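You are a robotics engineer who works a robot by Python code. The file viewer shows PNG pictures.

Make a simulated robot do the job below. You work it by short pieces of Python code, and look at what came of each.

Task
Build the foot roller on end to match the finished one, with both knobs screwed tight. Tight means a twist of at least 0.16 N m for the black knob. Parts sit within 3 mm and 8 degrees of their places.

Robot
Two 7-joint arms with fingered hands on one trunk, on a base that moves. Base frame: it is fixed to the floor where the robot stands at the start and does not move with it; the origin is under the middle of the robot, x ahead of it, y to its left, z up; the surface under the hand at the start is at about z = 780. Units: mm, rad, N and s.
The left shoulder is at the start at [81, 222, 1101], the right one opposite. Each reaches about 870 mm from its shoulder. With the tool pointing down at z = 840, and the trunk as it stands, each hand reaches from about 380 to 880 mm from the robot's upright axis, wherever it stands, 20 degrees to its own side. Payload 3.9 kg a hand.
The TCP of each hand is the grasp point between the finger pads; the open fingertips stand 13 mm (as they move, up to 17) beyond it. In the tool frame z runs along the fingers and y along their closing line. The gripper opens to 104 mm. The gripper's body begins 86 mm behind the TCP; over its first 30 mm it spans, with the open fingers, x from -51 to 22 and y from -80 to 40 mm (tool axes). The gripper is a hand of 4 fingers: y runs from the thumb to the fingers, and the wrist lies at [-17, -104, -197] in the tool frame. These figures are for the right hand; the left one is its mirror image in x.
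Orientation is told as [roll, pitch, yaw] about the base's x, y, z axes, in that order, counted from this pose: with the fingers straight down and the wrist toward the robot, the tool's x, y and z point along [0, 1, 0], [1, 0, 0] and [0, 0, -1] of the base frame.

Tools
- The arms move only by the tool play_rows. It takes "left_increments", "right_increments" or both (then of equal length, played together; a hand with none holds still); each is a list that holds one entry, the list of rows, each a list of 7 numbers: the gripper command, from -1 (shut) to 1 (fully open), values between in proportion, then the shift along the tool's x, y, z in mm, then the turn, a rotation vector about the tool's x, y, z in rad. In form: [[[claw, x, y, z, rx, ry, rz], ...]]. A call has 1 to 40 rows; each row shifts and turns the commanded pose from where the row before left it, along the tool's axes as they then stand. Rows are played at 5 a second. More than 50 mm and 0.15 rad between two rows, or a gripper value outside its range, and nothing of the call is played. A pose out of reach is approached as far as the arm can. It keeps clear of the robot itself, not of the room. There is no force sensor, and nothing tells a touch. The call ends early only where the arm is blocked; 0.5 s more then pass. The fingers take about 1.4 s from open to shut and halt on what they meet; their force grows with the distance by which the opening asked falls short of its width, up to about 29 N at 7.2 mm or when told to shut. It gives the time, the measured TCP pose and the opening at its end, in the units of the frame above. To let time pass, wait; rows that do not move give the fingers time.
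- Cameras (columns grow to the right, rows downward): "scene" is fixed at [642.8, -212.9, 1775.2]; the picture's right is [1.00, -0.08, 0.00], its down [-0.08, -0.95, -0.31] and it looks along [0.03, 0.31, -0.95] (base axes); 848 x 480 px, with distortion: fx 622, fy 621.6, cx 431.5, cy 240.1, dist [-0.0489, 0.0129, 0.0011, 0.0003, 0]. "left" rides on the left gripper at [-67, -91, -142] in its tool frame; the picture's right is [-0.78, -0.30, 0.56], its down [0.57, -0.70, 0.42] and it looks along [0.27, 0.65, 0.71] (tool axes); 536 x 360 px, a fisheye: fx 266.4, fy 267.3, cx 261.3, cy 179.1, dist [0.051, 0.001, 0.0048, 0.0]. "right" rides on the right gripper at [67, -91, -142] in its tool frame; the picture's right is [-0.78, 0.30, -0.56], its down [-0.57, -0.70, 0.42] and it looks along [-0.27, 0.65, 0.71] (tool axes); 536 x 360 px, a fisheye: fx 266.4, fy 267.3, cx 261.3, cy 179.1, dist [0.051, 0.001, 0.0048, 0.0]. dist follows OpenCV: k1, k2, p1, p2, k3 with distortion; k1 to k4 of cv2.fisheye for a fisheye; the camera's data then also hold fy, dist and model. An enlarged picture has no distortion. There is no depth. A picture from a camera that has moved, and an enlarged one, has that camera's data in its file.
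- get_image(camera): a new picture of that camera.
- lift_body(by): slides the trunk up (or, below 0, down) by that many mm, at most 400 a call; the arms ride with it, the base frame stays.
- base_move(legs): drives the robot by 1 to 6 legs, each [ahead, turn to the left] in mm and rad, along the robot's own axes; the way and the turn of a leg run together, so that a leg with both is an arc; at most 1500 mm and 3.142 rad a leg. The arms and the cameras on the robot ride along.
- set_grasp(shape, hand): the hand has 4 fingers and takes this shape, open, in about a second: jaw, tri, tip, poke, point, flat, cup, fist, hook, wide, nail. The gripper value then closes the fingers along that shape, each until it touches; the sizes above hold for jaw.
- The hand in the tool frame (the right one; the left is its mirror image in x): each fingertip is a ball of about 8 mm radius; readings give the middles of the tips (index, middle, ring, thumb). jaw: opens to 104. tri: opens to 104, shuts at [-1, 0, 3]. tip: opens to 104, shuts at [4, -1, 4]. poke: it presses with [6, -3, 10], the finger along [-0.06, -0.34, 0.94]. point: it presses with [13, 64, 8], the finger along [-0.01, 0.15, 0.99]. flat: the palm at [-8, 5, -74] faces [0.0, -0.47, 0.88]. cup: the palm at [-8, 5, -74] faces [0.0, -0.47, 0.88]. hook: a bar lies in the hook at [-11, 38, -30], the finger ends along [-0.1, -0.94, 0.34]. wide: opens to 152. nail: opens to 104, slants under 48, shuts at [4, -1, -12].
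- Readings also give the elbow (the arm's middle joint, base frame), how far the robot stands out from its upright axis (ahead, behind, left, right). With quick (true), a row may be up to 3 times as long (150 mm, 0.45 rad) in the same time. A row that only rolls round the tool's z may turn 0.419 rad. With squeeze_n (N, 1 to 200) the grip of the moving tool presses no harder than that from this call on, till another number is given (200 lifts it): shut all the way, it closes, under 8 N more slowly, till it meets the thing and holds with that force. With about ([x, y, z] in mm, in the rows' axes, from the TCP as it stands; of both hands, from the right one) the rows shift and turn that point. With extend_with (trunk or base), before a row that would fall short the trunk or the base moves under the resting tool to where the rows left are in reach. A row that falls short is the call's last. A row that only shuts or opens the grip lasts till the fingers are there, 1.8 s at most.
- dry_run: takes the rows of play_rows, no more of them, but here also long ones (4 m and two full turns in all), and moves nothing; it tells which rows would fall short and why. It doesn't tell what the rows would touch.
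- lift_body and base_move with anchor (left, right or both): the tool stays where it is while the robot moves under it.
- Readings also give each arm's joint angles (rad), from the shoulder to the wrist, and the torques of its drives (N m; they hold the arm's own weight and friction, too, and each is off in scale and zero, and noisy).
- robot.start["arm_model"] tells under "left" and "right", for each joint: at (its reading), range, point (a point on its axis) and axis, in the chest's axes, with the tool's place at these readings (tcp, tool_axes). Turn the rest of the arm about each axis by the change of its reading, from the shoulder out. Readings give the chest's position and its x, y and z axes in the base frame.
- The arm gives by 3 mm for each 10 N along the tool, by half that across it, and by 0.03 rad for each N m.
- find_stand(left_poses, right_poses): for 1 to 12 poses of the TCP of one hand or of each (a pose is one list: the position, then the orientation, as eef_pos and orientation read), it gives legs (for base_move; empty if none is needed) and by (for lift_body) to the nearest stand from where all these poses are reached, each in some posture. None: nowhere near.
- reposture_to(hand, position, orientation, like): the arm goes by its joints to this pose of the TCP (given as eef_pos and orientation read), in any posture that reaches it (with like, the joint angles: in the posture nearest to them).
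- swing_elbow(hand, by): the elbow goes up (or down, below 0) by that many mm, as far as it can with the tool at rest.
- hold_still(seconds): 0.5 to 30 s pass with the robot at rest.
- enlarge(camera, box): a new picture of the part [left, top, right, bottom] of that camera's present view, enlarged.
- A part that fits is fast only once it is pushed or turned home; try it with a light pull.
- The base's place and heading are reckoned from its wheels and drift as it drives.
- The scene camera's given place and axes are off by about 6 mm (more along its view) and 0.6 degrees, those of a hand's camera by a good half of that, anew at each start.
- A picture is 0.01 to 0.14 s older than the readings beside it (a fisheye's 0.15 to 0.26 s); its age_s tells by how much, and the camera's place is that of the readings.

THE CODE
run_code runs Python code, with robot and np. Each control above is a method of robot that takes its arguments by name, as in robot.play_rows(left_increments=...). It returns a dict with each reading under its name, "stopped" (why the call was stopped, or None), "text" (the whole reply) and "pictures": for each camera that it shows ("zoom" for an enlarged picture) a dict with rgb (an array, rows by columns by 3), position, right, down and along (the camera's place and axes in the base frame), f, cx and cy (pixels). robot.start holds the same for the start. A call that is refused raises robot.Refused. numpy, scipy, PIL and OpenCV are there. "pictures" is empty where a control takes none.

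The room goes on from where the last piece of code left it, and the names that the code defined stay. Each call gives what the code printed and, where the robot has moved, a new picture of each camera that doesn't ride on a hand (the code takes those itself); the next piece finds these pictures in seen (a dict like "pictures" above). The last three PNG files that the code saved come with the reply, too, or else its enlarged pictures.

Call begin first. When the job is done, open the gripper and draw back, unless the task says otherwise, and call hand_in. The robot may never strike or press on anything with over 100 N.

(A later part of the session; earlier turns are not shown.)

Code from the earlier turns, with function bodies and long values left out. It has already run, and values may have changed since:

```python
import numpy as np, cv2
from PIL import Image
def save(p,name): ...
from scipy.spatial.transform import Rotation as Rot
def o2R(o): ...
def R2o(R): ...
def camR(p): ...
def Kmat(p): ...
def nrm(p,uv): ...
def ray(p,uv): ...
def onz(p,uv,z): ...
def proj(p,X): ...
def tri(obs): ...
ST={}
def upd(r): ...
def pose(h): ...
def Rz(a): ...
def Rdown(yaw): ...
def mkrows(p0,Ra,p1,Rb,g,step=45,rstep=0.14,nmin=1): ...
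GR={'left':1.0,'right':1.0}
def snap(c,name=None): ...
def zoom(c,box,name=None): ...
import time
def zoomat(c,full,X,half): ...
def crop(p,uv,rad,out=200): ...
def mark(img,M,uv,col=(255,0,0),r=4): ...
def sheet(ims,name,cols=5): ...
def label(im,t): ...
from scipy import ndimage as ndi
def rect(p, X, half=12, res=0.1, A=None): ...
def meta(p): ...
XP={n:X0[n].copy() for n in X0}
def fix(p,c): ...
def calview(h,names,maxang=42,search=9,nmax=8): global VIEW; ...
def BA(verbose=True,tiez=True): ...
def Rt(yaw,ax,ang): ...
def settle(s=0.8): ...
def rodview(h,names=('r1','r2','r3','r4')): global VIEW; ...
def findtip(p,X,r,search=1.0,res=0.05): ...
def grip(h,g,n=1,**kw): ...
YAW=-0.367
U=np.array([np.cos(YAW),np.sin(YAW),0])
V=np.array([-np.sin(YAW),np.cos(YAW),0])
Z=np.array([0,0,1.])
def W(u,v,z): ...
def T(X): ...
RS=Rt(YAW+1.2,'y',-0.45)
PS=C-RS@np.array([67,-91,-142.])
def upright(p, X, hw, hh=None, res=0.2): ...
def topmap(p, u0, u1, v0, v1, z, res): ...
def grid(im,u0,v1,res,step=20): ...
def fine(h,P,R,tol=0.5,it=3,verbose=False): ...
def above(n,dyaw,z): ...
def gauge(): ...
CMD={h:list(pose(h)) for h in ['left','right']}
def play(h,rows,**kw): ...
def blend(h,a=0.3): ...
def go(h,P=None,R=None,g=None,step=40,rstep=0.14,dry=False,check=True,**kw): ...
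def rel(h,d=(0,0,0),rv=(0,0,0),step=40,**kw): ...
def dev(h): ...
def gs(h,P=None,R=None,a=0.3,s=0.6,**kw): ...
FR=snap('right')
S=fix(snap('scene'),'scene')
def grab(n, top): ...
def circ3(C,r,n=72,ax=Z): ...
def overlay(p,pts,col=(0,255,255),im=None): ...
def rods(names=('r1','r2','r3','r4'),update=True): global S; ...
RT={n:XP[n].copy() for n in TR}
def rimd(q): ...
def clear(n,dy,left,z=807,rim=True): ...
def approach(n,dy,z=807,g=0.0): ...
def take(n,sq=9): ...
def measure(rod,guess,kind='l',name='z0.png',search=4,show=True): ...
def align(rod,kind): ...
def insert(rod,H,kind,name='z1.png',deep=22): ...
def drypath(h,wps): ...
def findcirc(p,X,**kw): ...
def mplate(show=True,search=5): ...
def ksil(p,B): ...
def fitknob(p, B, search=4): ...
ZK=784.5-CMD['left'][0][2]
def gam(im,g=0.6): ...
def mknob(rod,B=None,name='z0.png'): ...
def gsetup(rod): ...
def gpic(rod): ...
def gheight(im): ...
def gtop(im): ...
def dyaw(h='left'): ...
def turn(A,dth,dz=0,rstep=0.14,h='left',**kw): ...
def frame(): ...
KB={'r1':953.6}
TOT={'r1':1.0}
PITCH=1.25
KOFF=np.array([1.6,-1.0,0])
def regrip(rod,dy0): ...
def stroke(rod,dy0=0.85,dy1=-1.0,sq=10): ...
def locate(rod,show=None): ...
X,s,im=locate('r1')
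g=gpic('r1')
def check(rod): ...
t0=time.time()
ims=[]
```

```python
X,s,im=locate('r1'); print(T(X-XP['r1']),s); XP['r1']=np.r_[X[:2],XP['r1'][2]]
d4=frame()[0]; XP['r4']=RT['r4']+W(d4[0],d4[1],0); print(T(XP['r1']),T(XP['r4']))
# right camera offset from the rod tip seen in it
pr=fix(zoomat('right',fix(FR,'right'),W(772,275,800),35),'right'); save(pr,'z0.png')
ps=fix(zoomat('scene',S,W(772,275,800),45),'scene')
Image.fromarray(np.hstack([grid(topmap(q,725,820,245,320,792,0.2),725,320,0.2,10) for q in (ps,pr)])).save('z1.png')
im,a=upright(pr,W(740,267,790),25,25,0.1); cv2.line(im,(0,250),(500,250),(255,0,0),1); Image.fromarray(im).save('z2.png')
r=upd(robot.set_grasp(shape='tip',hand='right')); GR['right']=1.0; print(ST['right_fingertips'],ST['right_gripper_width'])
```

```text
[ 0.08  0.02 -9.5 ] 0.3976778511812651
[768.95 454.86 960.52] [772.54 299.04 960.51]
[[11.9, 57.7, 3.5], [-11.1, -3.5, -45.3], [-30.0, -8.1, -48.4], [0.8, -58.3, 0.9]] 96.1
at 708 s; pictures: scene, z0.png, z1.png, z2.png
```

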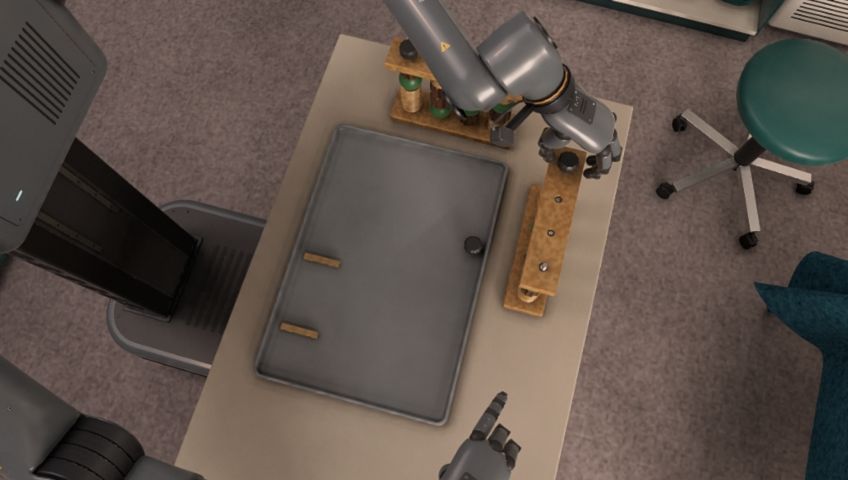

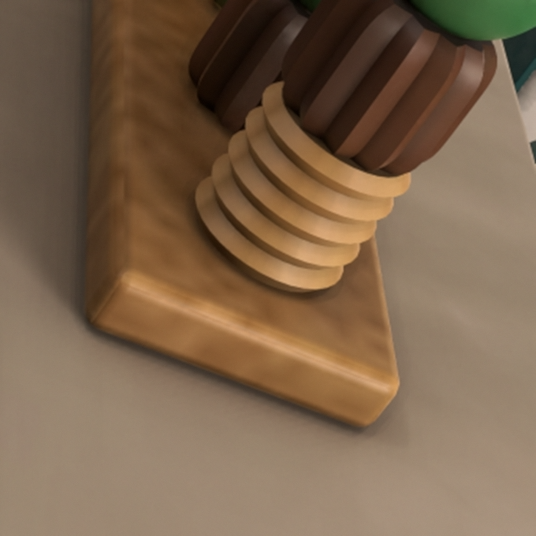

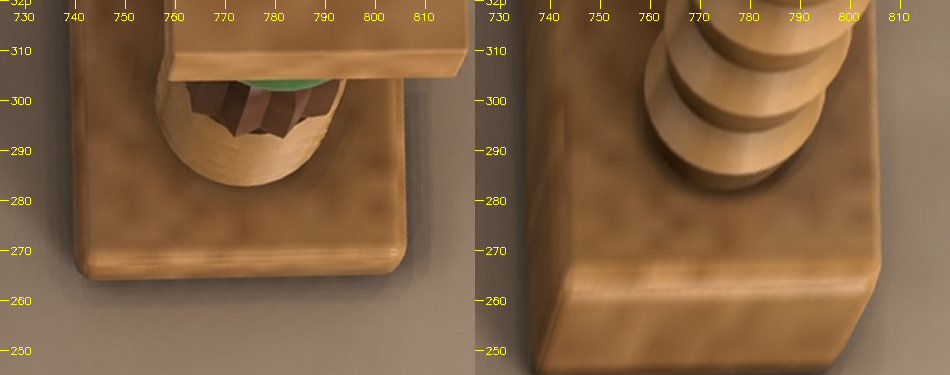

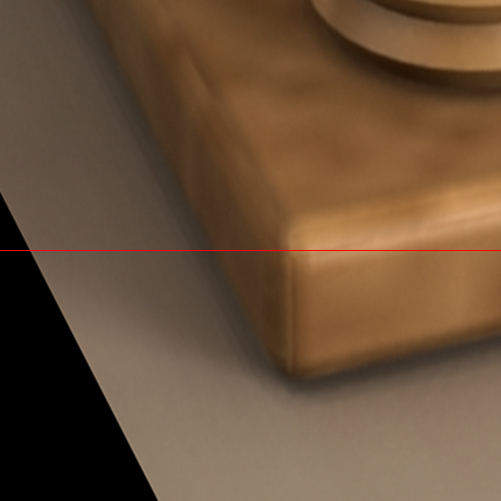

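```python
settle(0.5); CMD['right']=list(pose('right'))
def holdpose(z=791,back=0,t=0.38):
    d=T(XP['r1']-XP['r4']); fy=-np.arctan2(d[0],d[1]); Uf=Rz(fy)@U; Vf=Rz(fy)@V
    zt=np.sin(t)*Vf-np.cos(t)*Z; R=np.array([np.cross(Uf,zt),Uf,zt]).T@Rot.from_rotvec([0,0,0.1]).as_matrix()
    M=np.r_[XP['r4'][:2],z]-Vf*(23+back)
    return M-R@[4.7,-0.5,3.5],R
P,R=holdpose(); print(T(P),T(R@[0.103,0.995,0.012]),T(P+R@[-17,-104,-197]))
print(drypath('right',[holdpose(860,90),holdpose(820,15),holdpose()]))
```

```text
[773.22 270.37 792.5 ] [ 1.    0.03 -0.01] [669.89 188.83 973.02]
every row is in reach
at 711 s; pictures: scene
```

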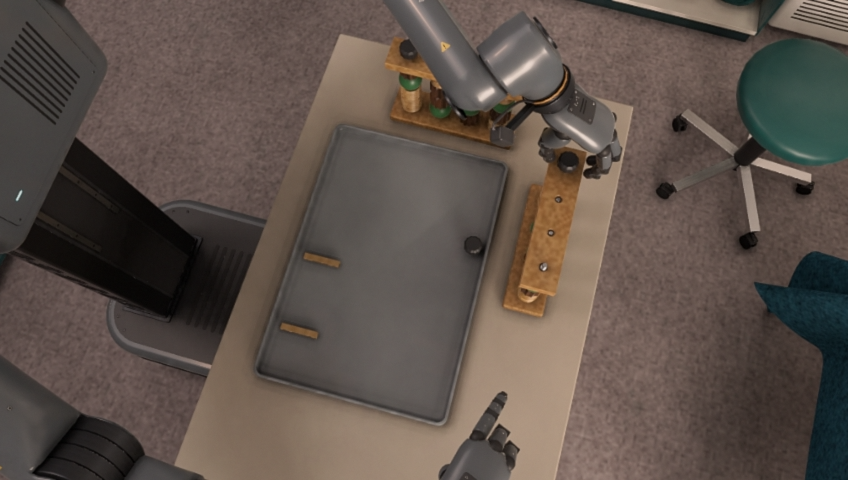

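```python
rel('left',[0,0,45],step=20)
P,R=holdpose(860,90); gs('right',P,R,g=0.75,step=30,a=0.5); print(dev('right'),ST['right_gripper_width'],ST['right_fingertips'])
P,R=holdpose(812,25); gs('right',P,R,step=15,a=0.4); print(dev('right'),T(ST['right_elbow']),ST['chest position'],dev('left'))
snap('right','right.png'); zoom('scene',[420,230,620,400],'z0.png')
```

```text
(array([-1.05, -0.45, -1.05]), array([-0.96,  2.55, -0.5 ])) 89.6 [[11.7, 51.9, 3.4], [-10.9, -3.0, -46.1], [-29.7, -6.3, -54.2], [0.9, -54.3, 3.7]]
(array([-0.93,  0.04, -0.3 ]), array([-1.15,  3.07, -0.61])) [ 352.07   35.6  1059.4 ] [121.9, 202.5, 1238.1] (array([-1.29,  2.33,  1.65]), array([ 1.01, -2.  ,  6.  ]))
at 719 s; pictures: scene, right.png, z0.png
```

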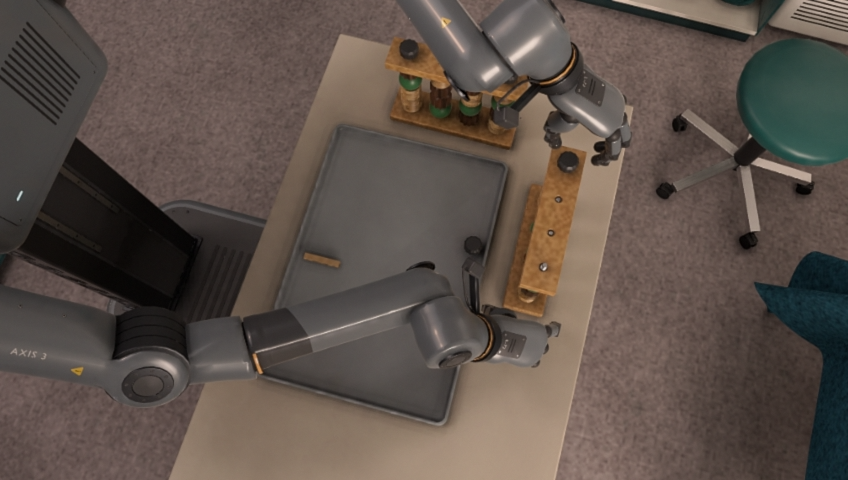

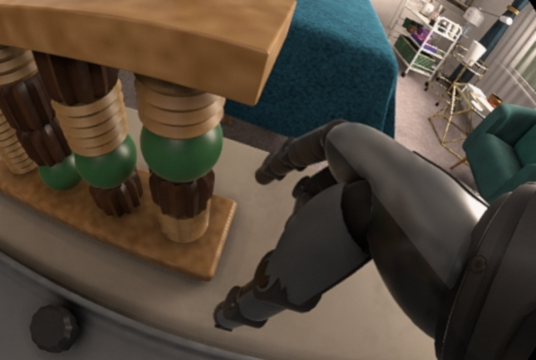

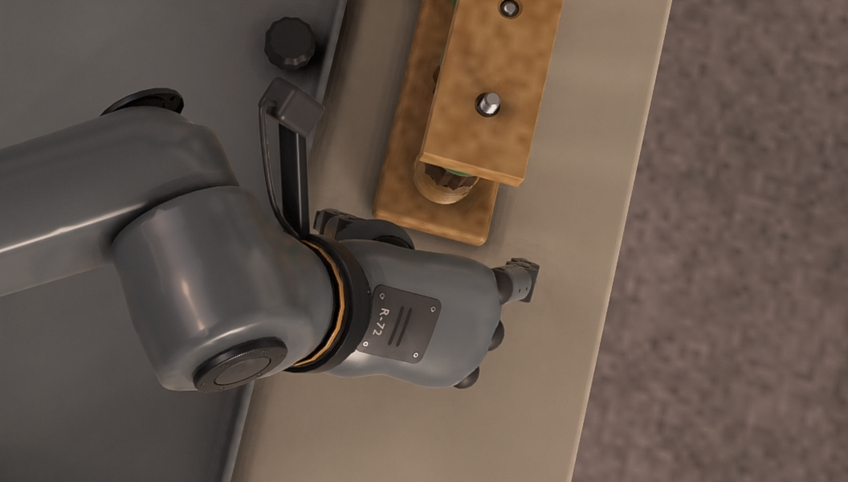

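```python
grip('right',0.6)
P,R=holdpose(805,0); gs('right',P,R,step=8,a=0.3); P,R=holdpose(791,0); gs('right',P,R,step=3,a=0.0); print(dev('right'),ST['right_fingertips'],ST['right_joint torques'])
zoom('right',[170,120,330,340],'z0.png'); f0=frame()
grip('right',-1,squeeze_n=22); settle(0.6); print(ST['right_gripper_width'],ST['right_fingertips'],dev('right'),f0,frame())
zoom('right',[170,120,330,340],'z1.png')
ff=fix(snap('left'),'left'); save(zoomat('left',ff,W(770,275,800),45),'z2.png')
```

```text
(array([-0.26, -1.4 ,  0.  ]), array([-1.42, -1.94, -0.05])) [[10.5, 47.7, 3.8], [-10.8, -2.7, -46.7], [-29.7, -6.3, -54.2], [-0.5, -49.9, 3.2]] [14.54, 0.39, 1.2, 5.65, -0.68, 0.59, 0.1]
61.2 [[10.1, 36.1, 4.1], [-10.6, -3.3, -56.3], [-30.3, -5.8, -63.8], [-0.6, -39.0, 3.1]] (array([ 0.02, -1.29,  0.2 ]), array([-1.28,  0.05, -4.05])) (array([-1.25,  0.75]), np.float64(0.85)) (array([-1.27,  0.8 ]), np.float64(0.86))
at 726 s; pictures: scene, z0.png, z1.png, z2.png
```

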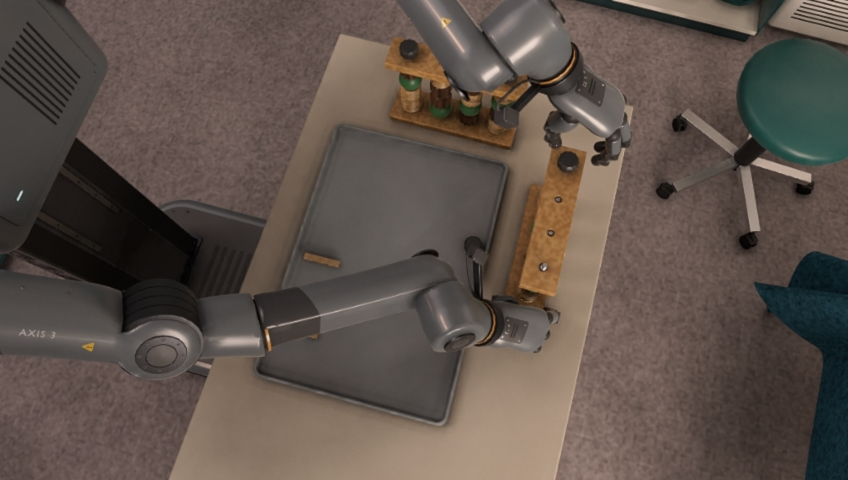

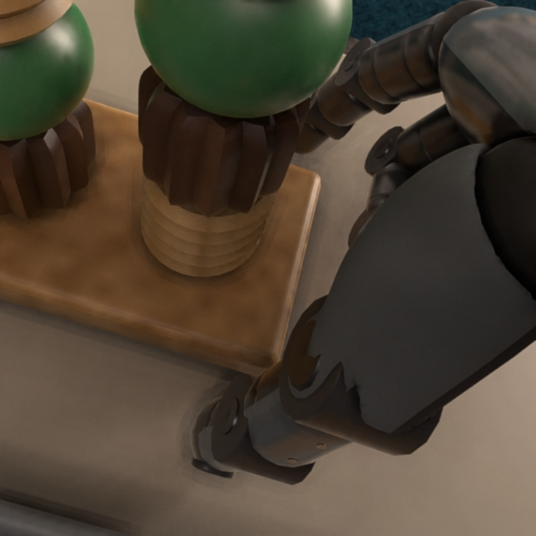

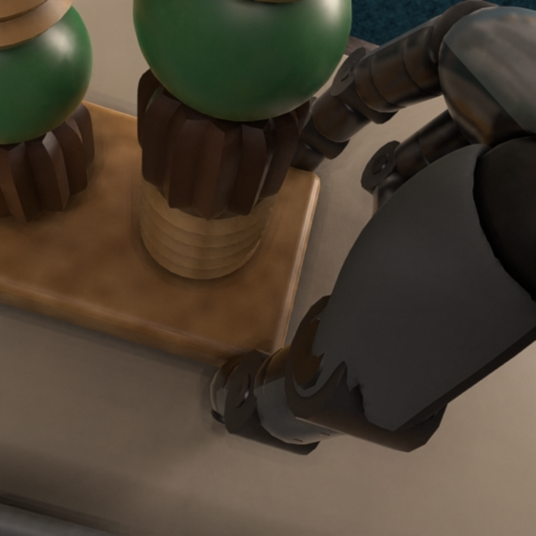

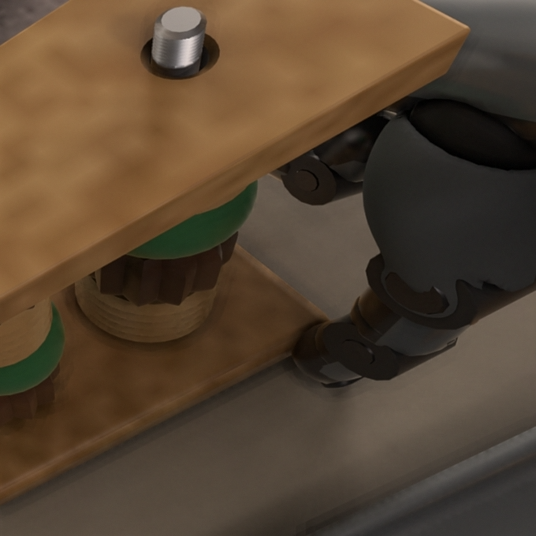

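```python
R=Rdown(YAW); blend('left',0.4)
for dz in (30,18,8,0):
    P=np.r_[XP['r1'][:2],KB['r1']-ZK+dz]; gs('left',P-R@KOFF,R,a=0.3,s=0.5,step=12); print(dev('left'))
def kangle(rod):
    # place and lobe phase (degrees, mod 30) of the knob, from the scene camera
    B=np.r_[XP[rod][:2],KB[rod]]; ps=fix(zoomat('scene',S,B+[0,0,10],40),'scene'); uv,s,im=fitknob(ps,B,search=4); X=onz(ps,uv,B[2])
    top,_=rect(ps,X+[0,0,21.8],18,0.09); return X,s,top
def lobes(top,a0=190,a1=350):
    G=ndi.gaussian_filter(top.astype(float).mean(2),1.2); c=(G.shape[0]-1)/2; th=np.radians(np.arange(a0,a1,1.0))
    f=np.mean([ndi.map_coordinates(G,[c-r/0.09*np.sin(th),c+r/0.09*np.cos(th)],order=1) for r in (13.2,13.8,14.4)],0)
    f=np.log(f+5); d=np.abs(np.gradient(ndi.gaussian_filter1d(f,1))); z=(d-d.mean())@np.exp(1j*12*th); return np.degrees(np.angle(z))/12%30
def check(rod):
    regrip(rod,0.0); settle(0.5); X,s,top=kangle(rod); print(' tot %.1f KB %.2f moved'%(TOT[rod],KB[rod]),T(X-XP[rod])[:2],round(s,2),'phase %.1f'%lobes(top))
    if s>0.25: XP[rod]=np.r_[X[:2],XP[rod][2]]
    return gam(top)
ims=[check('r1')]
for k in range(3):
    stroke('r1'); print(dev('left'),ST['left_gripper_width'],ST['left_joint torques'],ST['right_gripper_width']); ims.append(check('r1'))
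sheet(ims,'s.png'); zoom('left',[235,190,335,290],'z0.png'); print(frame())
```

```text
(array([-1.74,  0.6 , -0.25]), array([ 0.7, -1.4,  4.2]))
(array([-0.47,  0.41,  0.38]), array([ 1.4, -1.4, -1.4]))
(array([-0.65,  0.87, -0.6 ]), array([ 1.4, -1.4, -1.4]))
(array([0.72, 1.62, 0.31]), array([ 1.4, -1.4, -1.4]))
 tot 13.9 KB 951.02 moved [-0.06 -0.11] 0.38 phase 8.5
STOPPED/OFF None [ 0.6  -0.28 10.71]
time_s: 740.9
left_eef_pos: [880.1, 147.0, 978.1]
left_orientation: [0.005, 0.004, -1.362]
left_gripper_width: 10.6
left_shape: tri
left_fingertips: [[-8.2, 9.8, 2.9], [11.6, 11.3, 4.2], [30.2, -6.8, -57.4], [0.3, -12.5, 1.7]]
left_joint angles: [1.173, 0.782, -0.965, 0.988, 1.737, -1.077, -0.731]
left_joint torques: [10.52, 6.41, 1.6, 0.99, -0.01, -0.22, -0.14]
left_elbow: [561.2, 417.1, 1199.0]

Traceback (most recent call last):
  File "code83", line 19, in <module>
    stroke('r1'); print(dev('left'),ST['left_gripper_width'],ST['left_joint torques'],ST['right_gripper_width']); ims.append(check('r1'))
    ~~~~~~^^^^^^
  File "code76", line 13, in stroke
    turn(XP[rod],dy1-dy0,dz,rstep=0.12); settle(0.5); KB[rod]+=dz; TOT[rod]+=dy0-dy1
    ~~~~^^^^^^^^^^^^^^^^^^^^^^^^^^^^^^^
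  File "code75", line 9, in turn
    return play(h,rows,**kw)
  File "code29", line 9, in play
    print('STOPPED/OFF',r['stopped'],pose(h)[0]-p); print(r['text'][:400]); CMD[h]=list(pose(h)); raise RuntimeError('move fell short')
                                                                                                  ^^^^^^^^^^^^^^^^^^^^^^^^^^^^^^^^^^^^^
RuntimeError: move fell short
at 741 s; pictures: scene, 1465_zoom.png
```

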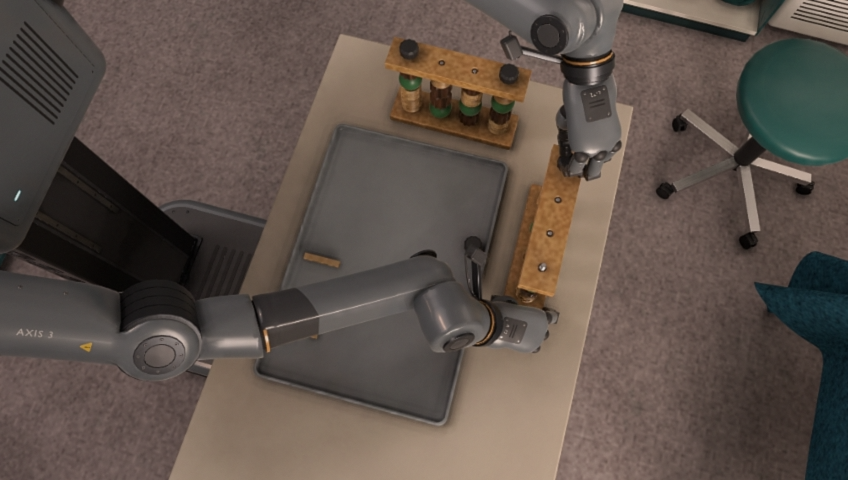

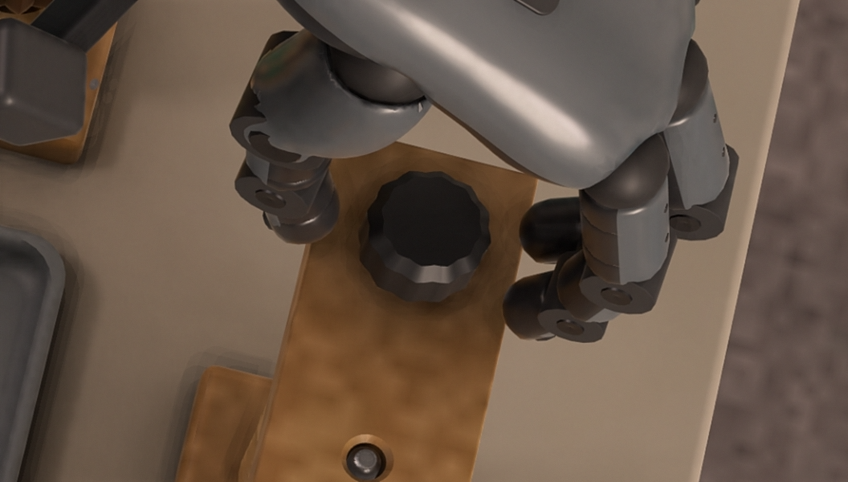

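```python
print(ST['chest position'],ST['trunk travel left (down, up)'],dev('right'),ST['right_gripper_width'])
r=upd(robot.play_rows(left_increments=[[[GR['left'],0,0,-7,0,0,0]]*4])); grip_=upd(robot.play_rows(left_increments=[[[-0.2,0,0,0,0,0,0]]])); GR['left']=-0.2
settle(0.6); print(T(ST['left_eef_pos']),ST['left_orientation'],ST['chest position'],ST['left_joint torques'],dev('right'),frame())
CMD['left']=list(pose('left'))
zoom('left',[235,190,355,310],'z0.png')
```

```text
[120.0, 202.7, 1238.8] [-691.0, 249.0] (array([-1.  , -1.15,  0.5 ]), array([ 0.65, -1.09, -3.13])) 61.2
[768.5 452.8 995.7] [-0.005, -0.001, -1.362] [122.8, 202.3, 1238.9] [19.06, 10.48, 6.99, 1.26, -0.33, 0.54, -0.02] (array([-0.49, -0.53,  0.  ]), array([-1.35, -0.95, -1.05])) (array([-1.89,  1.15]), np.float64(0.85))
at 744 s; pictures: scene, z0.png
```

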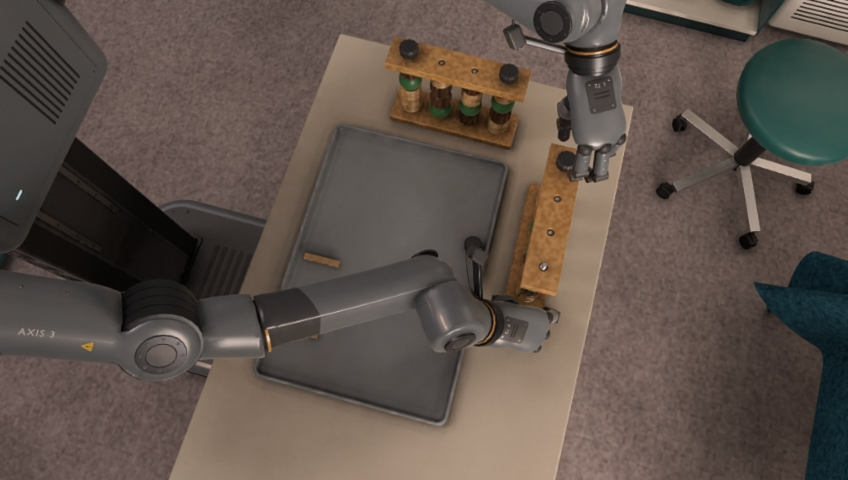

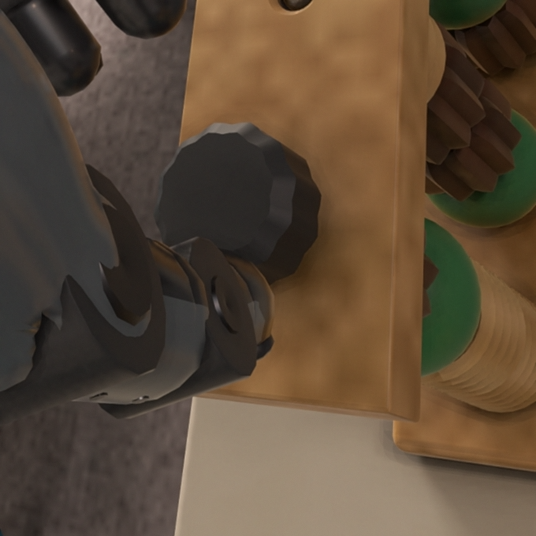

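```python
turn(XP['r1'],-dyaw(),rstep=0.14); settle(0.5); blend('left',0.4)
X,s,top=kangle('r1'); print(T(X-XP['r1']),s,lobes(top)); XP['r1']=np.r_[X[:2],XP['r1'][2]]
ims=[gam(top)]
R=Rdown(YAW)
for dz in (18,8,0):
    P=np.r_[XP['r1'][:2],KB['r1']-ZK+dz]; gs('left',P-R@KOFF,R,a=0.3,s=0.5,step=12); print(dev('left'))
sheet(ims,'s.png'); save(dict(rgb=gam(zoom('left',[235,190,335,290])['rgb'])),'z0.png')
regrip('r1',0.85); settle(0.5); print('open',dev('left'),ST['left_joint angles'],ST['left_joint torques'],T(ST['left_elbow']))
grip('left',-1,squeeze_n=10); settle(0.5); print('shut',dev('left'),ST['left_gripper_width'],ST['left_fingertips'],ST['left_joint torques'])
save(dict(rgb=gam(zoom('left',[235,190,335,290])['rgb'])),'z1.png')
```

```text
[-1.9   0.08 -9.5 ] 0.44437231243618835 22.531712086040827
(array([-1.18, -0.21,  0.73]), array([ 0. , -1.4, -0. ]))
(array([0.2 , 0.31, 1.29]), array([-0.7, -1.4, -0. ]))
(array([-0.45, -1.51, -0.04]), array([-0.7, -1.4, -0. ]))
open (array([-0.54,  0.45,  0.25]), array([-1.69,  4.14,  1.  ])) [1.185, 0.688, -1.215, 1.25, 0.737, -1.482, 1.688] [18.47, 9.58, 7.62, 0.52, -1.32, 0.05, -0.01] [ 383.6   564.75 1178.  ]
shut (array([-0.2 , -1.56,  8.55]), array([-3.29, -3.76,  3.  ])) 17.6 [[-7.5, 12.8, 3.8], [11.1, 12.5, 3.0], [29.5, -7.7, -58.0], [0.5, -12.2, 1.0]] [11.77, 7.57, 3.06, 0.05, 0.14, 0.21, -0.05]
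at 756 s; pictures: scene, s.png, z0.png, z1.png
```

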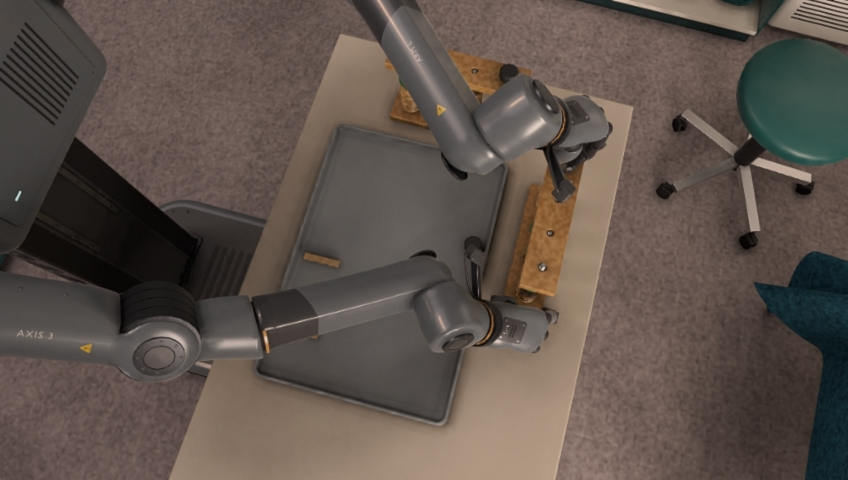

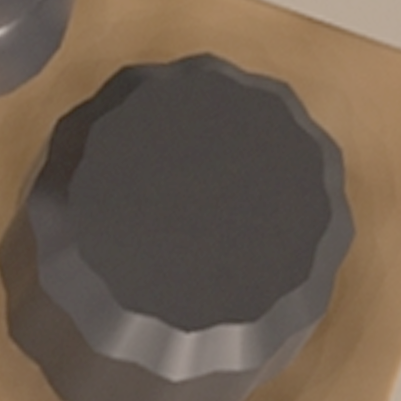

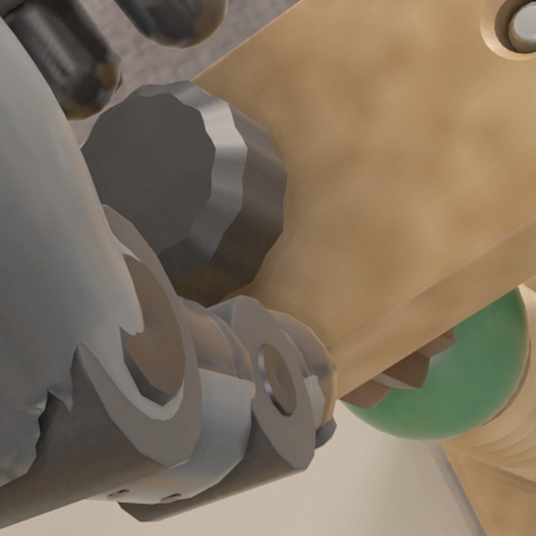

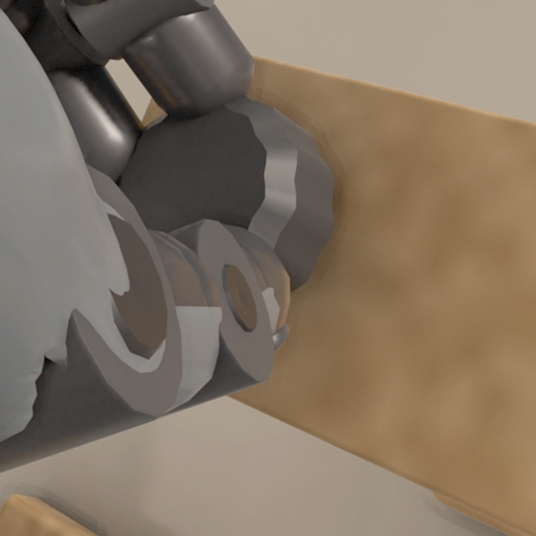

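```python
r=upd(robot.play_rows(left_increments=[[[-0.2,0,0,0,0,0,0]]])); GR['left']=-0.2; settle(0.5); print(T(ST['left_eef_pos']),T(CMD['left'][0]))
CMD['left']=list(pose('left'))
rel('left',[0,0,25],step=10); turn(XP['r1'],-dyaw()); settle(0.6); blend('left',0.4)
rel('left',V*30,step=15); settle(0.8); blend('left',0.3)
B=np.r_[XP['r1'][:2],KB['r1']]
ff=fix(snap('left'),'left'); pl=fix(zoomat('left',ff,B+[0,0,10],40),'left'); ps=fix(zoomat('scene',S,B+[0,0,10],40),'scene')
uv,s,im=fitknob(pl,B,search=6); uv2,s2,im2=fitknob(ps,B,search=6); X,e=tri([(pl,uv),(ps,uv2)]); print(T(X),e,s,s2,T(B))
sheet([gam(im),gam(im2)],'s.png')
```

```text
[769.5  455.22 966.7 ] [768.85 454.53 967.75]
[768.69 454.96 950.47] [0.37 0.37] 0.4444353589739072 0.45210699518147257 [766.99 454.83 951.02]
at 762 s; pictures: scene, s.png
```

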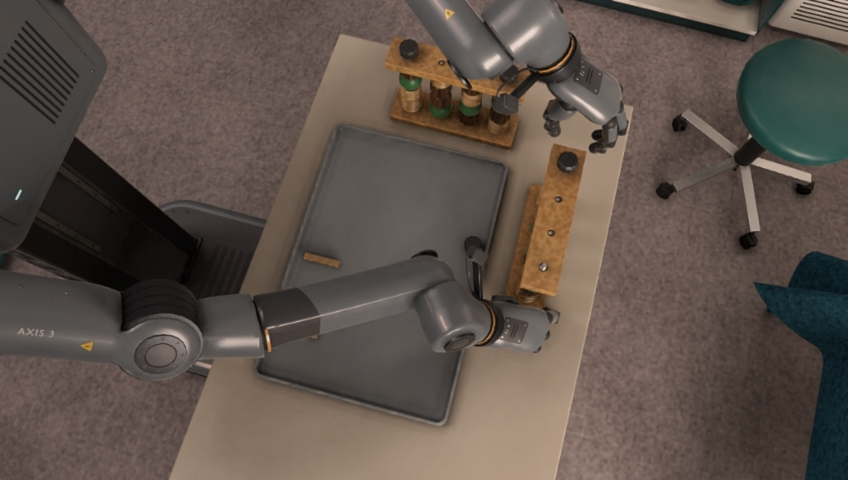

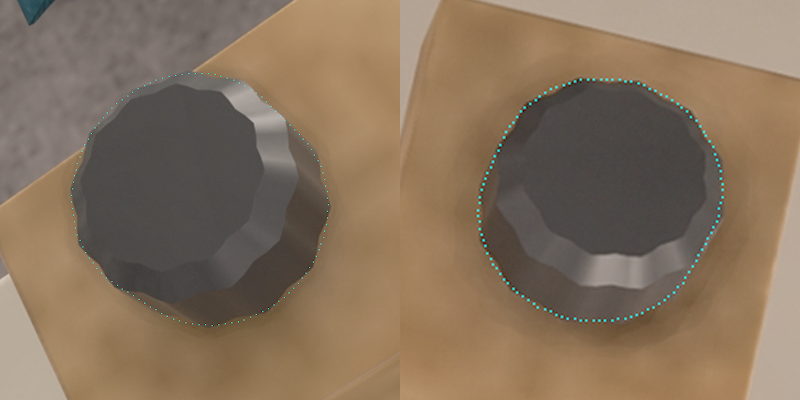

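```python
X=onz(ps,uv2,950.6); XP['r1']=np.r_[X[:2],XP['r1'][2]]; KB['r1']=950.6; TOT['r1']+=1.85; print(T(XP['r1']),frame())
R=Rdown(YAW)
for dz in (25,12,5,-1.5):
    P=np.r_[XP['r1'][:2],KB['r1']-ZK+dz]; gs('left',P-R@KOFF,R,a=0.3,s=0.5,step=12); print(dev('left'))
for g in (-0.45,-0.53,-0.6,-0.67):
    grip('left',g,squeeze_n=10); settle(0.5); print(g,dev('left')[0],ST['left_gripper_width'],ST['left_fingertips'],ST['left_joint torques'][:3])
    if dev('left')[0][2]>3: break
save(dict(rgb=gam(zoom('left',[235,190,335,290])['rgb'])),'z1.png')
```

```text
[768.45 454.55 960.52] (array([-1.87,  0.68]), np.float64(0.83))
(array([ 0.78, -0.15, -0.37]), array([ 4.9 , -2.1 , -1.39]))
(array([-0.9 , -0.27, -0.51]), array([ 2.8 ,  4.2 , -1.41]))
(array([ 0.02, -1.49,  0.89]), array([ 2.8 ,  4.2 , -1.41]))
(array([-0.49,  0.41, -0.16]), array([-2.1 , -3.5 , -0.71]))
-0.45 [-0.4   0.45  0.04] 28.6 [[-9.8, 22.2, 4.2], [10.2, 21.7, 4.2], [30.6, -7.2, -53.6], [0.7, -23.0, 3.4]] [17.37, 10.26, 9.24]
-0.53 [-0.79  0.08 -0.36] 23.3 [[-8.8, 20.0, 4.3], [10.6, 19.4, 4.2], [30.0, -5.6, -58.7], [0.4, -20.0, 3.3]] [16.73, 9.54, 8.43]
STOPPED/OFF None [-2.11 -1.54 11.44]
time_s: 771.6
left_eef_pos: [878.5, 145.4, 977.2]
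left_orientation: [-0.004, -0.013, -0.368]
left_gripper_width: 20.4
left_shape: tri
left_fingertips: [[-7.8, 16.3, 2.9], [11.6, 14.7, 2.8], [29.9, -7.4, -62.4], [-0.3, -11.7, 1.2]]
left_joint angles: [1.103, 0.93, -1.18, 1.454, 0.904, -0.953, 0.909]
left_joint torques: [9.57, 6.91, 2.48, -0.51, -0.01, 0.0, -0.11]
left_elbow: [552.0, 462.4, 1198.5]

Traceback (most recent call last):
  File "code87", line 7, in <module>
    grip('left',g,squeeze_n=10); settle(0.5); print(g,dev('left')[0],ST['left_gripper_width'],ST['left_fingertips'],ST['left_joint torques'][:3])
    ~~~~^^^^^^^^^^^^^^^^^^^^^^^
  File "code22", line 4, in grip
    GR[h]=g; return play(h,[[float(g),0,0,0,0,0,0]]*n,**kw)
                    ~~~~^^^^^^^^^^^^^^^^^^^^^^^^^^^^^^^^^^^
  File "code29", line 9, in play
    print('STOPPED/OFF',r['stopped'],pose(h)[0]-p); print(r['text'][:400]); CMD[h]=list(pose(h)); raise RuntimeError('move fell short')
                                                                                                  ^^^^^^^^^^^^^^^^^^^^^^^^^^^^^^^^^^^^^
RuntimeError: move fell short
at 772 s; pictures: scene, 1511_zoom.png
```

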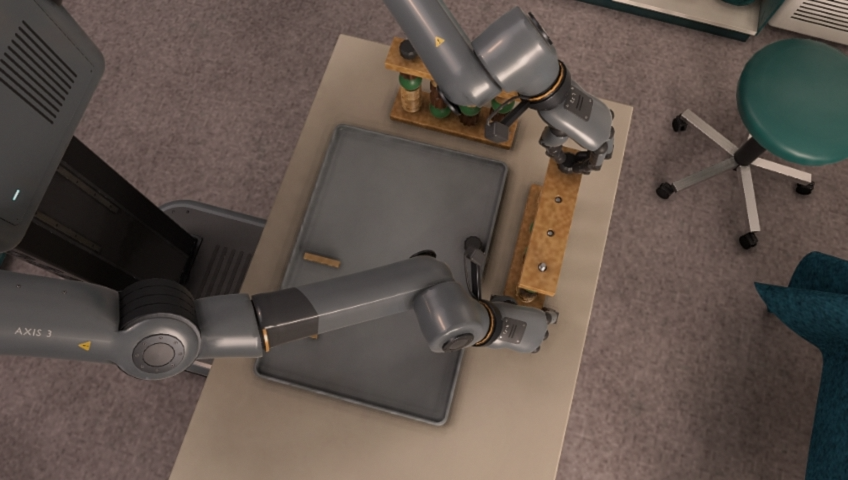

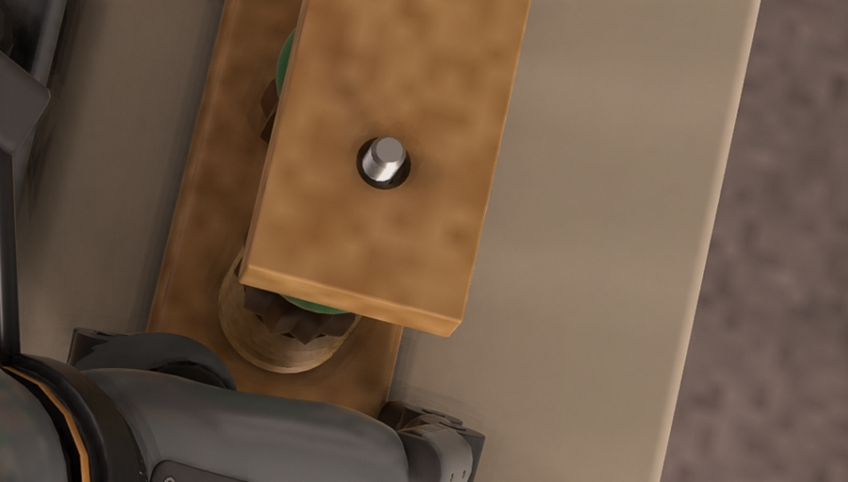

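```python
save(dict(rgb=gam(zoom('left',[235,190,335,290])['rgb'])),'z1.png')
r=upd(robot.play_rows(left_increments=[[[-0.2,0,0,0,0,0,0]]])); GR['left']=-0.2; settle(0.5); print(T(ST['left_eef_pos']),ST['right_gripper_width'],ST['right_fingertips'])
CMD['left']=list(pose('left')); rel('left',[0,0,30],step=15)
def unhold():
    grip('right',0.6); P,R=holdpose(812,25); go('right',P,R,step=10); P,R=holdpose(860,90); go('right',P,R,step=25)
    gs('right',PS,RS,step=30,a=0.5,s=1)
unhold(); FR=snap('right'); print(dev('right'),frame())
X,s,top=kangle('r1'); print(T(X-XP['r1']),s,lobes(top)); XP['r1']=np.r_[X[:2],XP['r1'][2]]
gsetup('r1'); ims=[gam(gpic('r1'))]
R=Rdown(YAW)
for dz in (20,10,4,0):
    P=np.r_[XP['r1'][:2],KB['r1']-ZK+dz]; gs('left',P-R@KOFF,R,a=0.3,s=0.5,step=12); print(dev('left'))
for g in (-0.45,-0.53):
    grip('left',g,squeeze_n=10); settle(0.5); print(g,dev('left')[0],ST['left_gripper_width'],ST['left_fingertips'],ST['left_joint torques'][:3]); ims.append(gam(gpic('r1')))
sheet(ims,'s.png')
```

```text
[769.14 453.37 966.2 ] 61.2 [[10.1, 36.1, 4.1], [-10.4, -2.2, -56.9], [-30.1, -4.5, -64.3], [-0.2, -40.2, 3.4]]
(array([ 0.43, -0.13,  0.14]), array([ 0.19,  1.86, -0.13])) (array([-1.6 ,  0.83]), np.float64(0.85))
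[ 1.29  0.11 -9.92] 0.43708961204016766 14.844095331957257
(array([ 0.07,  0.83, -0.23]), array([-1.4, -1.4, -0.7]))
(array([-0.43,  0.56, -0.16]), array([-1.4, -1.4, -0.7]))
(array([-0.16, -0.31, -0.44]), array([-1.4, -1.4, -0.7]))
(array([-0.17,  0.28, -0.16]), array([-1.4, -1.4, -0.7]))
-0.45 [ 0.71 -0.88 -0.16] 27.9 [[-9.0, 22.0, 4.5], [10.3, 22.2, 3.7], [30.3, -7.1, -54.5], [0.1, -24.0, 3.1]] [17.55, 9.87, 8.71]
-0.53 [ 0.52 -0.95 -0.16] 25.4 [[-9.1, 20.0, 4.0], [11.8, 20.5, 3.9], [30.4, -7.3, -54.1], [1.0, -22.7, 2.9]] [17.94, 9.78, 9.41]
at 789 s; pictures: scene, z1.png, s.png
```

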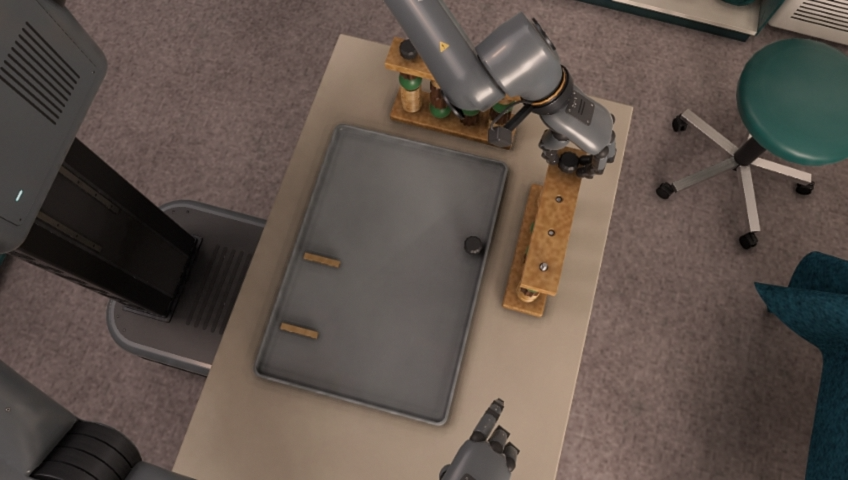

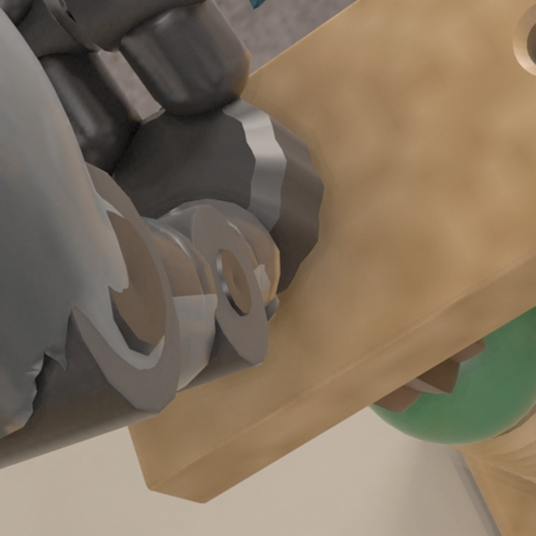

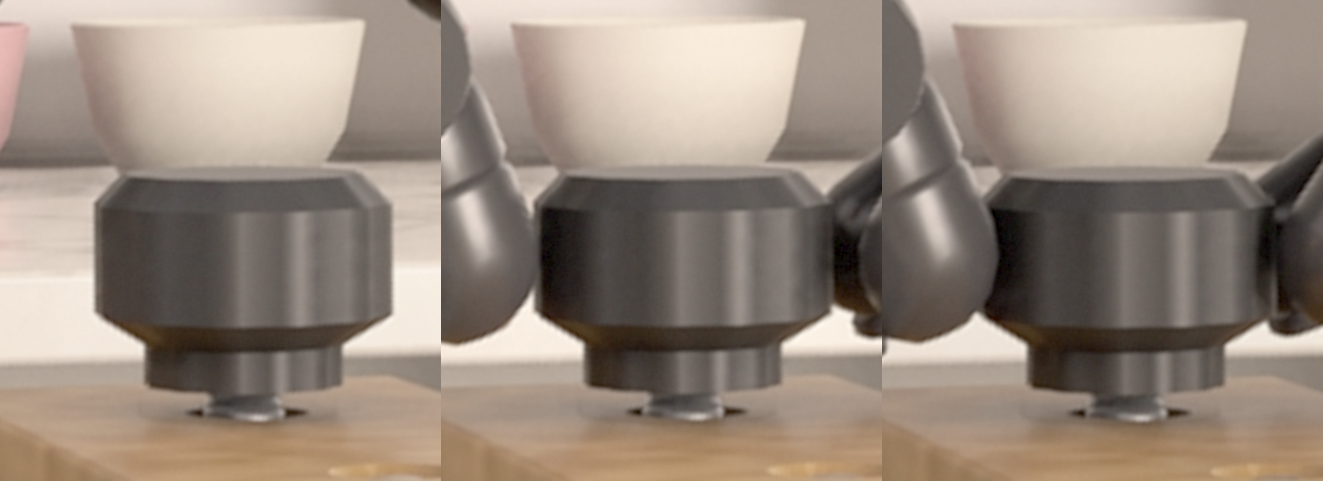

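```python
def rawgrip(g,**kw):
    GR['left']=g; return upd(robot.play_rows(left_increments=[[[float(g),0,0,0,0,0,0]]],**kw))
ims=[]
for g in (-0.6,-0.67,-1):
    rawgrip(g,squeeze_n=10); settle(0.5); print(g,dev('left')[0],ST['left_gripper_width'],ST['left_fingertips'],ST['left_joint torques'][:3]); ims.append(gam(gpic('r1')))
    if dev('left')[0][2]>3: break
sheet(ims,'s.png')
```

```text
-0.6 [ 0.3  -0.93 -0.26] 23.1 [[-7.7, 17.9, 4.0], [11.3, 19.0, 3.2], [30.1, -6.6, -62.7], [0.1, -20.2, 3.2]] [18.07, 10.25, 9.39]
-0.67 [ 0.3  -0.93 -0.26] 23.2 [[-7.7, 17.9, 4.0], [11.3, 19.0, 3.2], [29.9, -5.4, -64.5], [0.1, -20.2, 3.2]] [18.18, 10.59, 9.56]
-1 [ 0.3  -0.93 -0.26] 23.2 [[-7.7, 17.9, 4.0], [11.3, 19.0, 3.2], [29.9, -5.4, -64.5], [0.1, -20.2, 3.2]] [18.02, 10.69, 9.23]
at 792 s; pictures: scene, s.png
```

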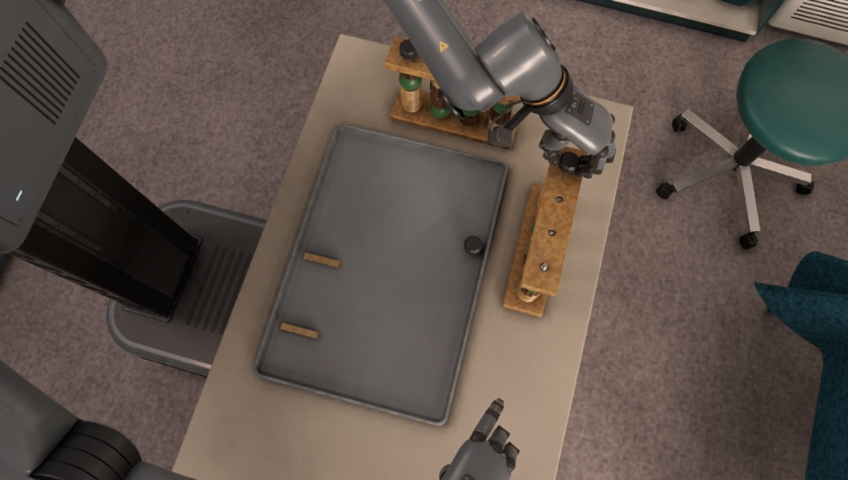

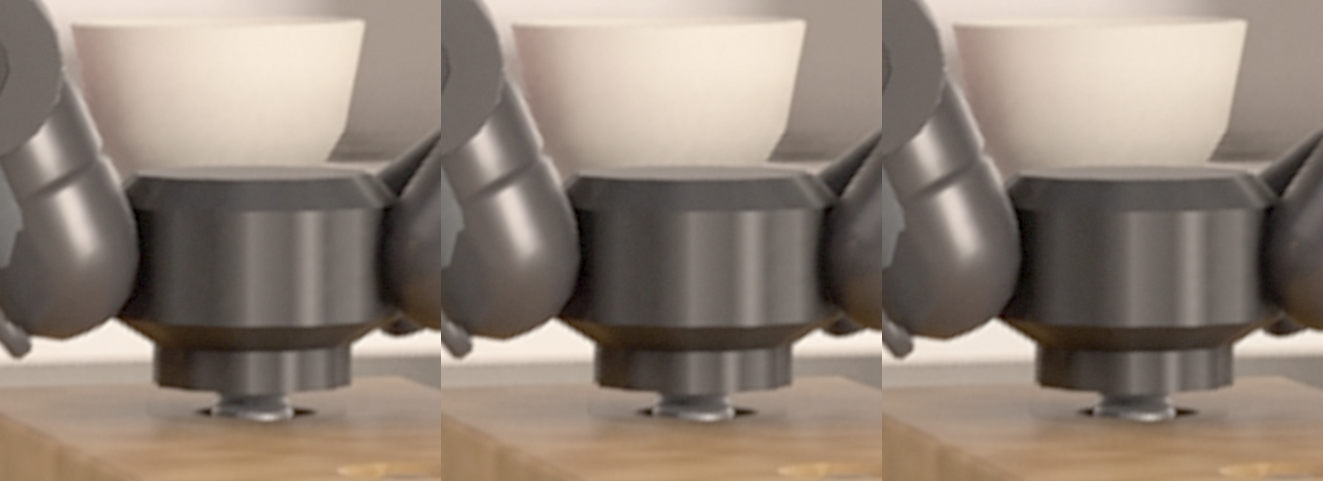

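```python
def frame():
    ps=fix(zoom('scene',[480,240,620,320]),'scene'); g=np.r_[XP['r4'][:2],RT['r4'][2]]; Y,rr,s,vis=findtip(ps,g,3,search=2.5)
    if s>0.6: XP['r4']=Y
    return T(Y-RT['r4'])[:2],round(s,2)
def check(rod):
    regrip(rod,0.0); settle(0.5); X,s,top=kangle(rod); print(' tot %.1f KB %.2f moved'%(TOT[rod],KB[rod]),T(X-XP[rod])[:2],round(s,2),'phase %.1f'%lobes(top),frame() if rod=='r1' else '')
    if s>0.25: XP[rod]=np.r_[X[:2],XP[rod][2]]
    return gam(gpic(rod))
turn(XP['r1'],-1.0,-0.2,rstep=0.12); KB['r1']-=0.2; TOT['r1']+=1; settle(0.5)
ims=[check('r1')]
for k in range(3):
    stroke('r1'); print(dev('left'),ST['left_gripper_width'],ST['left_joint torques']); ims.append(check('r1'))
sheet(ims,'s.png')
```

```text
tot 16.8 KB 950.40 moved [ 1.46 -0.3 ] 0.38 phase 16.4 (array([-1.34,  0.56]), np.float64(0.82))
(array([0.9 , 0.15, 1.24]), array([1.68, 1.08, 3.  ])) 20.6 [19.61, 10.3, 6.72, 1.53, -0.11, 0.31, 0.01]
 tot 18.6 KB 950.03 moved [-0.35  0.08] 0.36 phase 3.2 (array([-1.43,  0.52]), np.float64(0.81))
(array([0.11, 1.88, 0.61]), array([0., 0., 4.])) 22.0 [19.71, 8.19, 7.39, 1.99, 0.39, 0.53, 0.09]
 tot 20.5 KB 949.66 moved [-0.35 -0.65] 0.35 phase 17.4 (array([-1.63, -0.09]), np.float64(0.81))
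(array([-0.86,  0.95, -0.03]), array([-2.17,  3.36,  5.  ])) 23.1 [18.2, 9.82, 6.25, 1.42, 0.04, 0.18, 0.13]
 tot 22.4 KB 949.30 moved [-0.77 -0.23] 0.35 phase 5.1 (array([-1.82, -0.43]), np.float64(0.83))
at 841 s; pictures: scene, s.png
```

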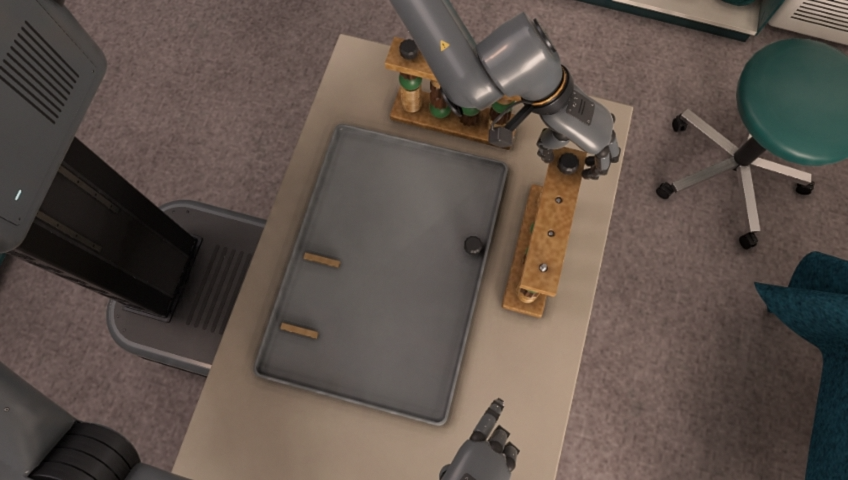

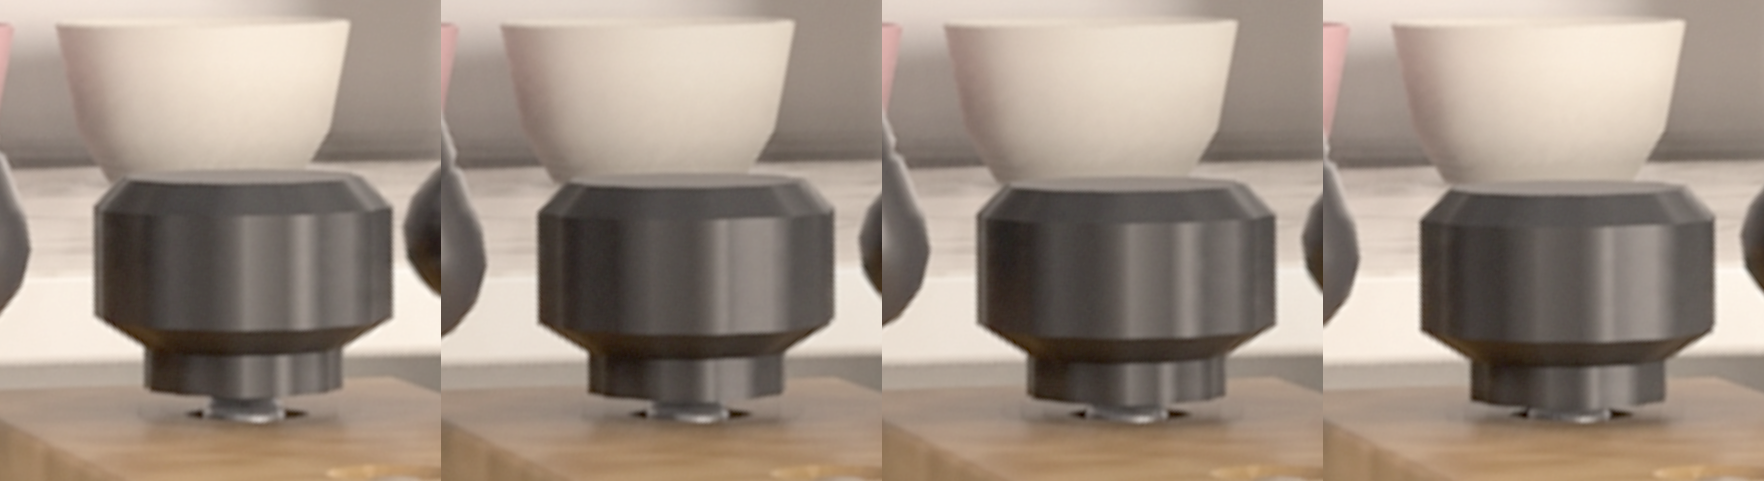

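```python
ims=[]
for k in range(2):
    stroke('r1'); print(dev('left'),ST['left_gripper_width'],ST['left_joint torques']); ims.append(check('r1'))
sheet(ims,'s.png')
```

```text
(array([0.81, 2.17, 1.84]), array([-0.29, -1.38,  9.  ])) 21.5 [19.43, 8.07, 7.17, 1.45, 0.32, 0.19, -0.02]
 tot 24.2 KB 948.93 moved [-0.6 -2.8] 0.32 phase 21.6 (array([0.39, 0.52]), np.float64(0.12))
(array([-1.32,  1.78,  1.21]), array([-2.77,  0.59,  9.  ])) 14.8 [18.25, 10.38, 5.9, -0.19, -0.32, 0.18, -0.08]
 tot 26.1 KB 948.56 moved [-3.48 -0.93] 0.25 phase 6.0 (array([-0.09,  0.66]), np.float64(0.05))
at 868 s; pictures: scene, s.png
```

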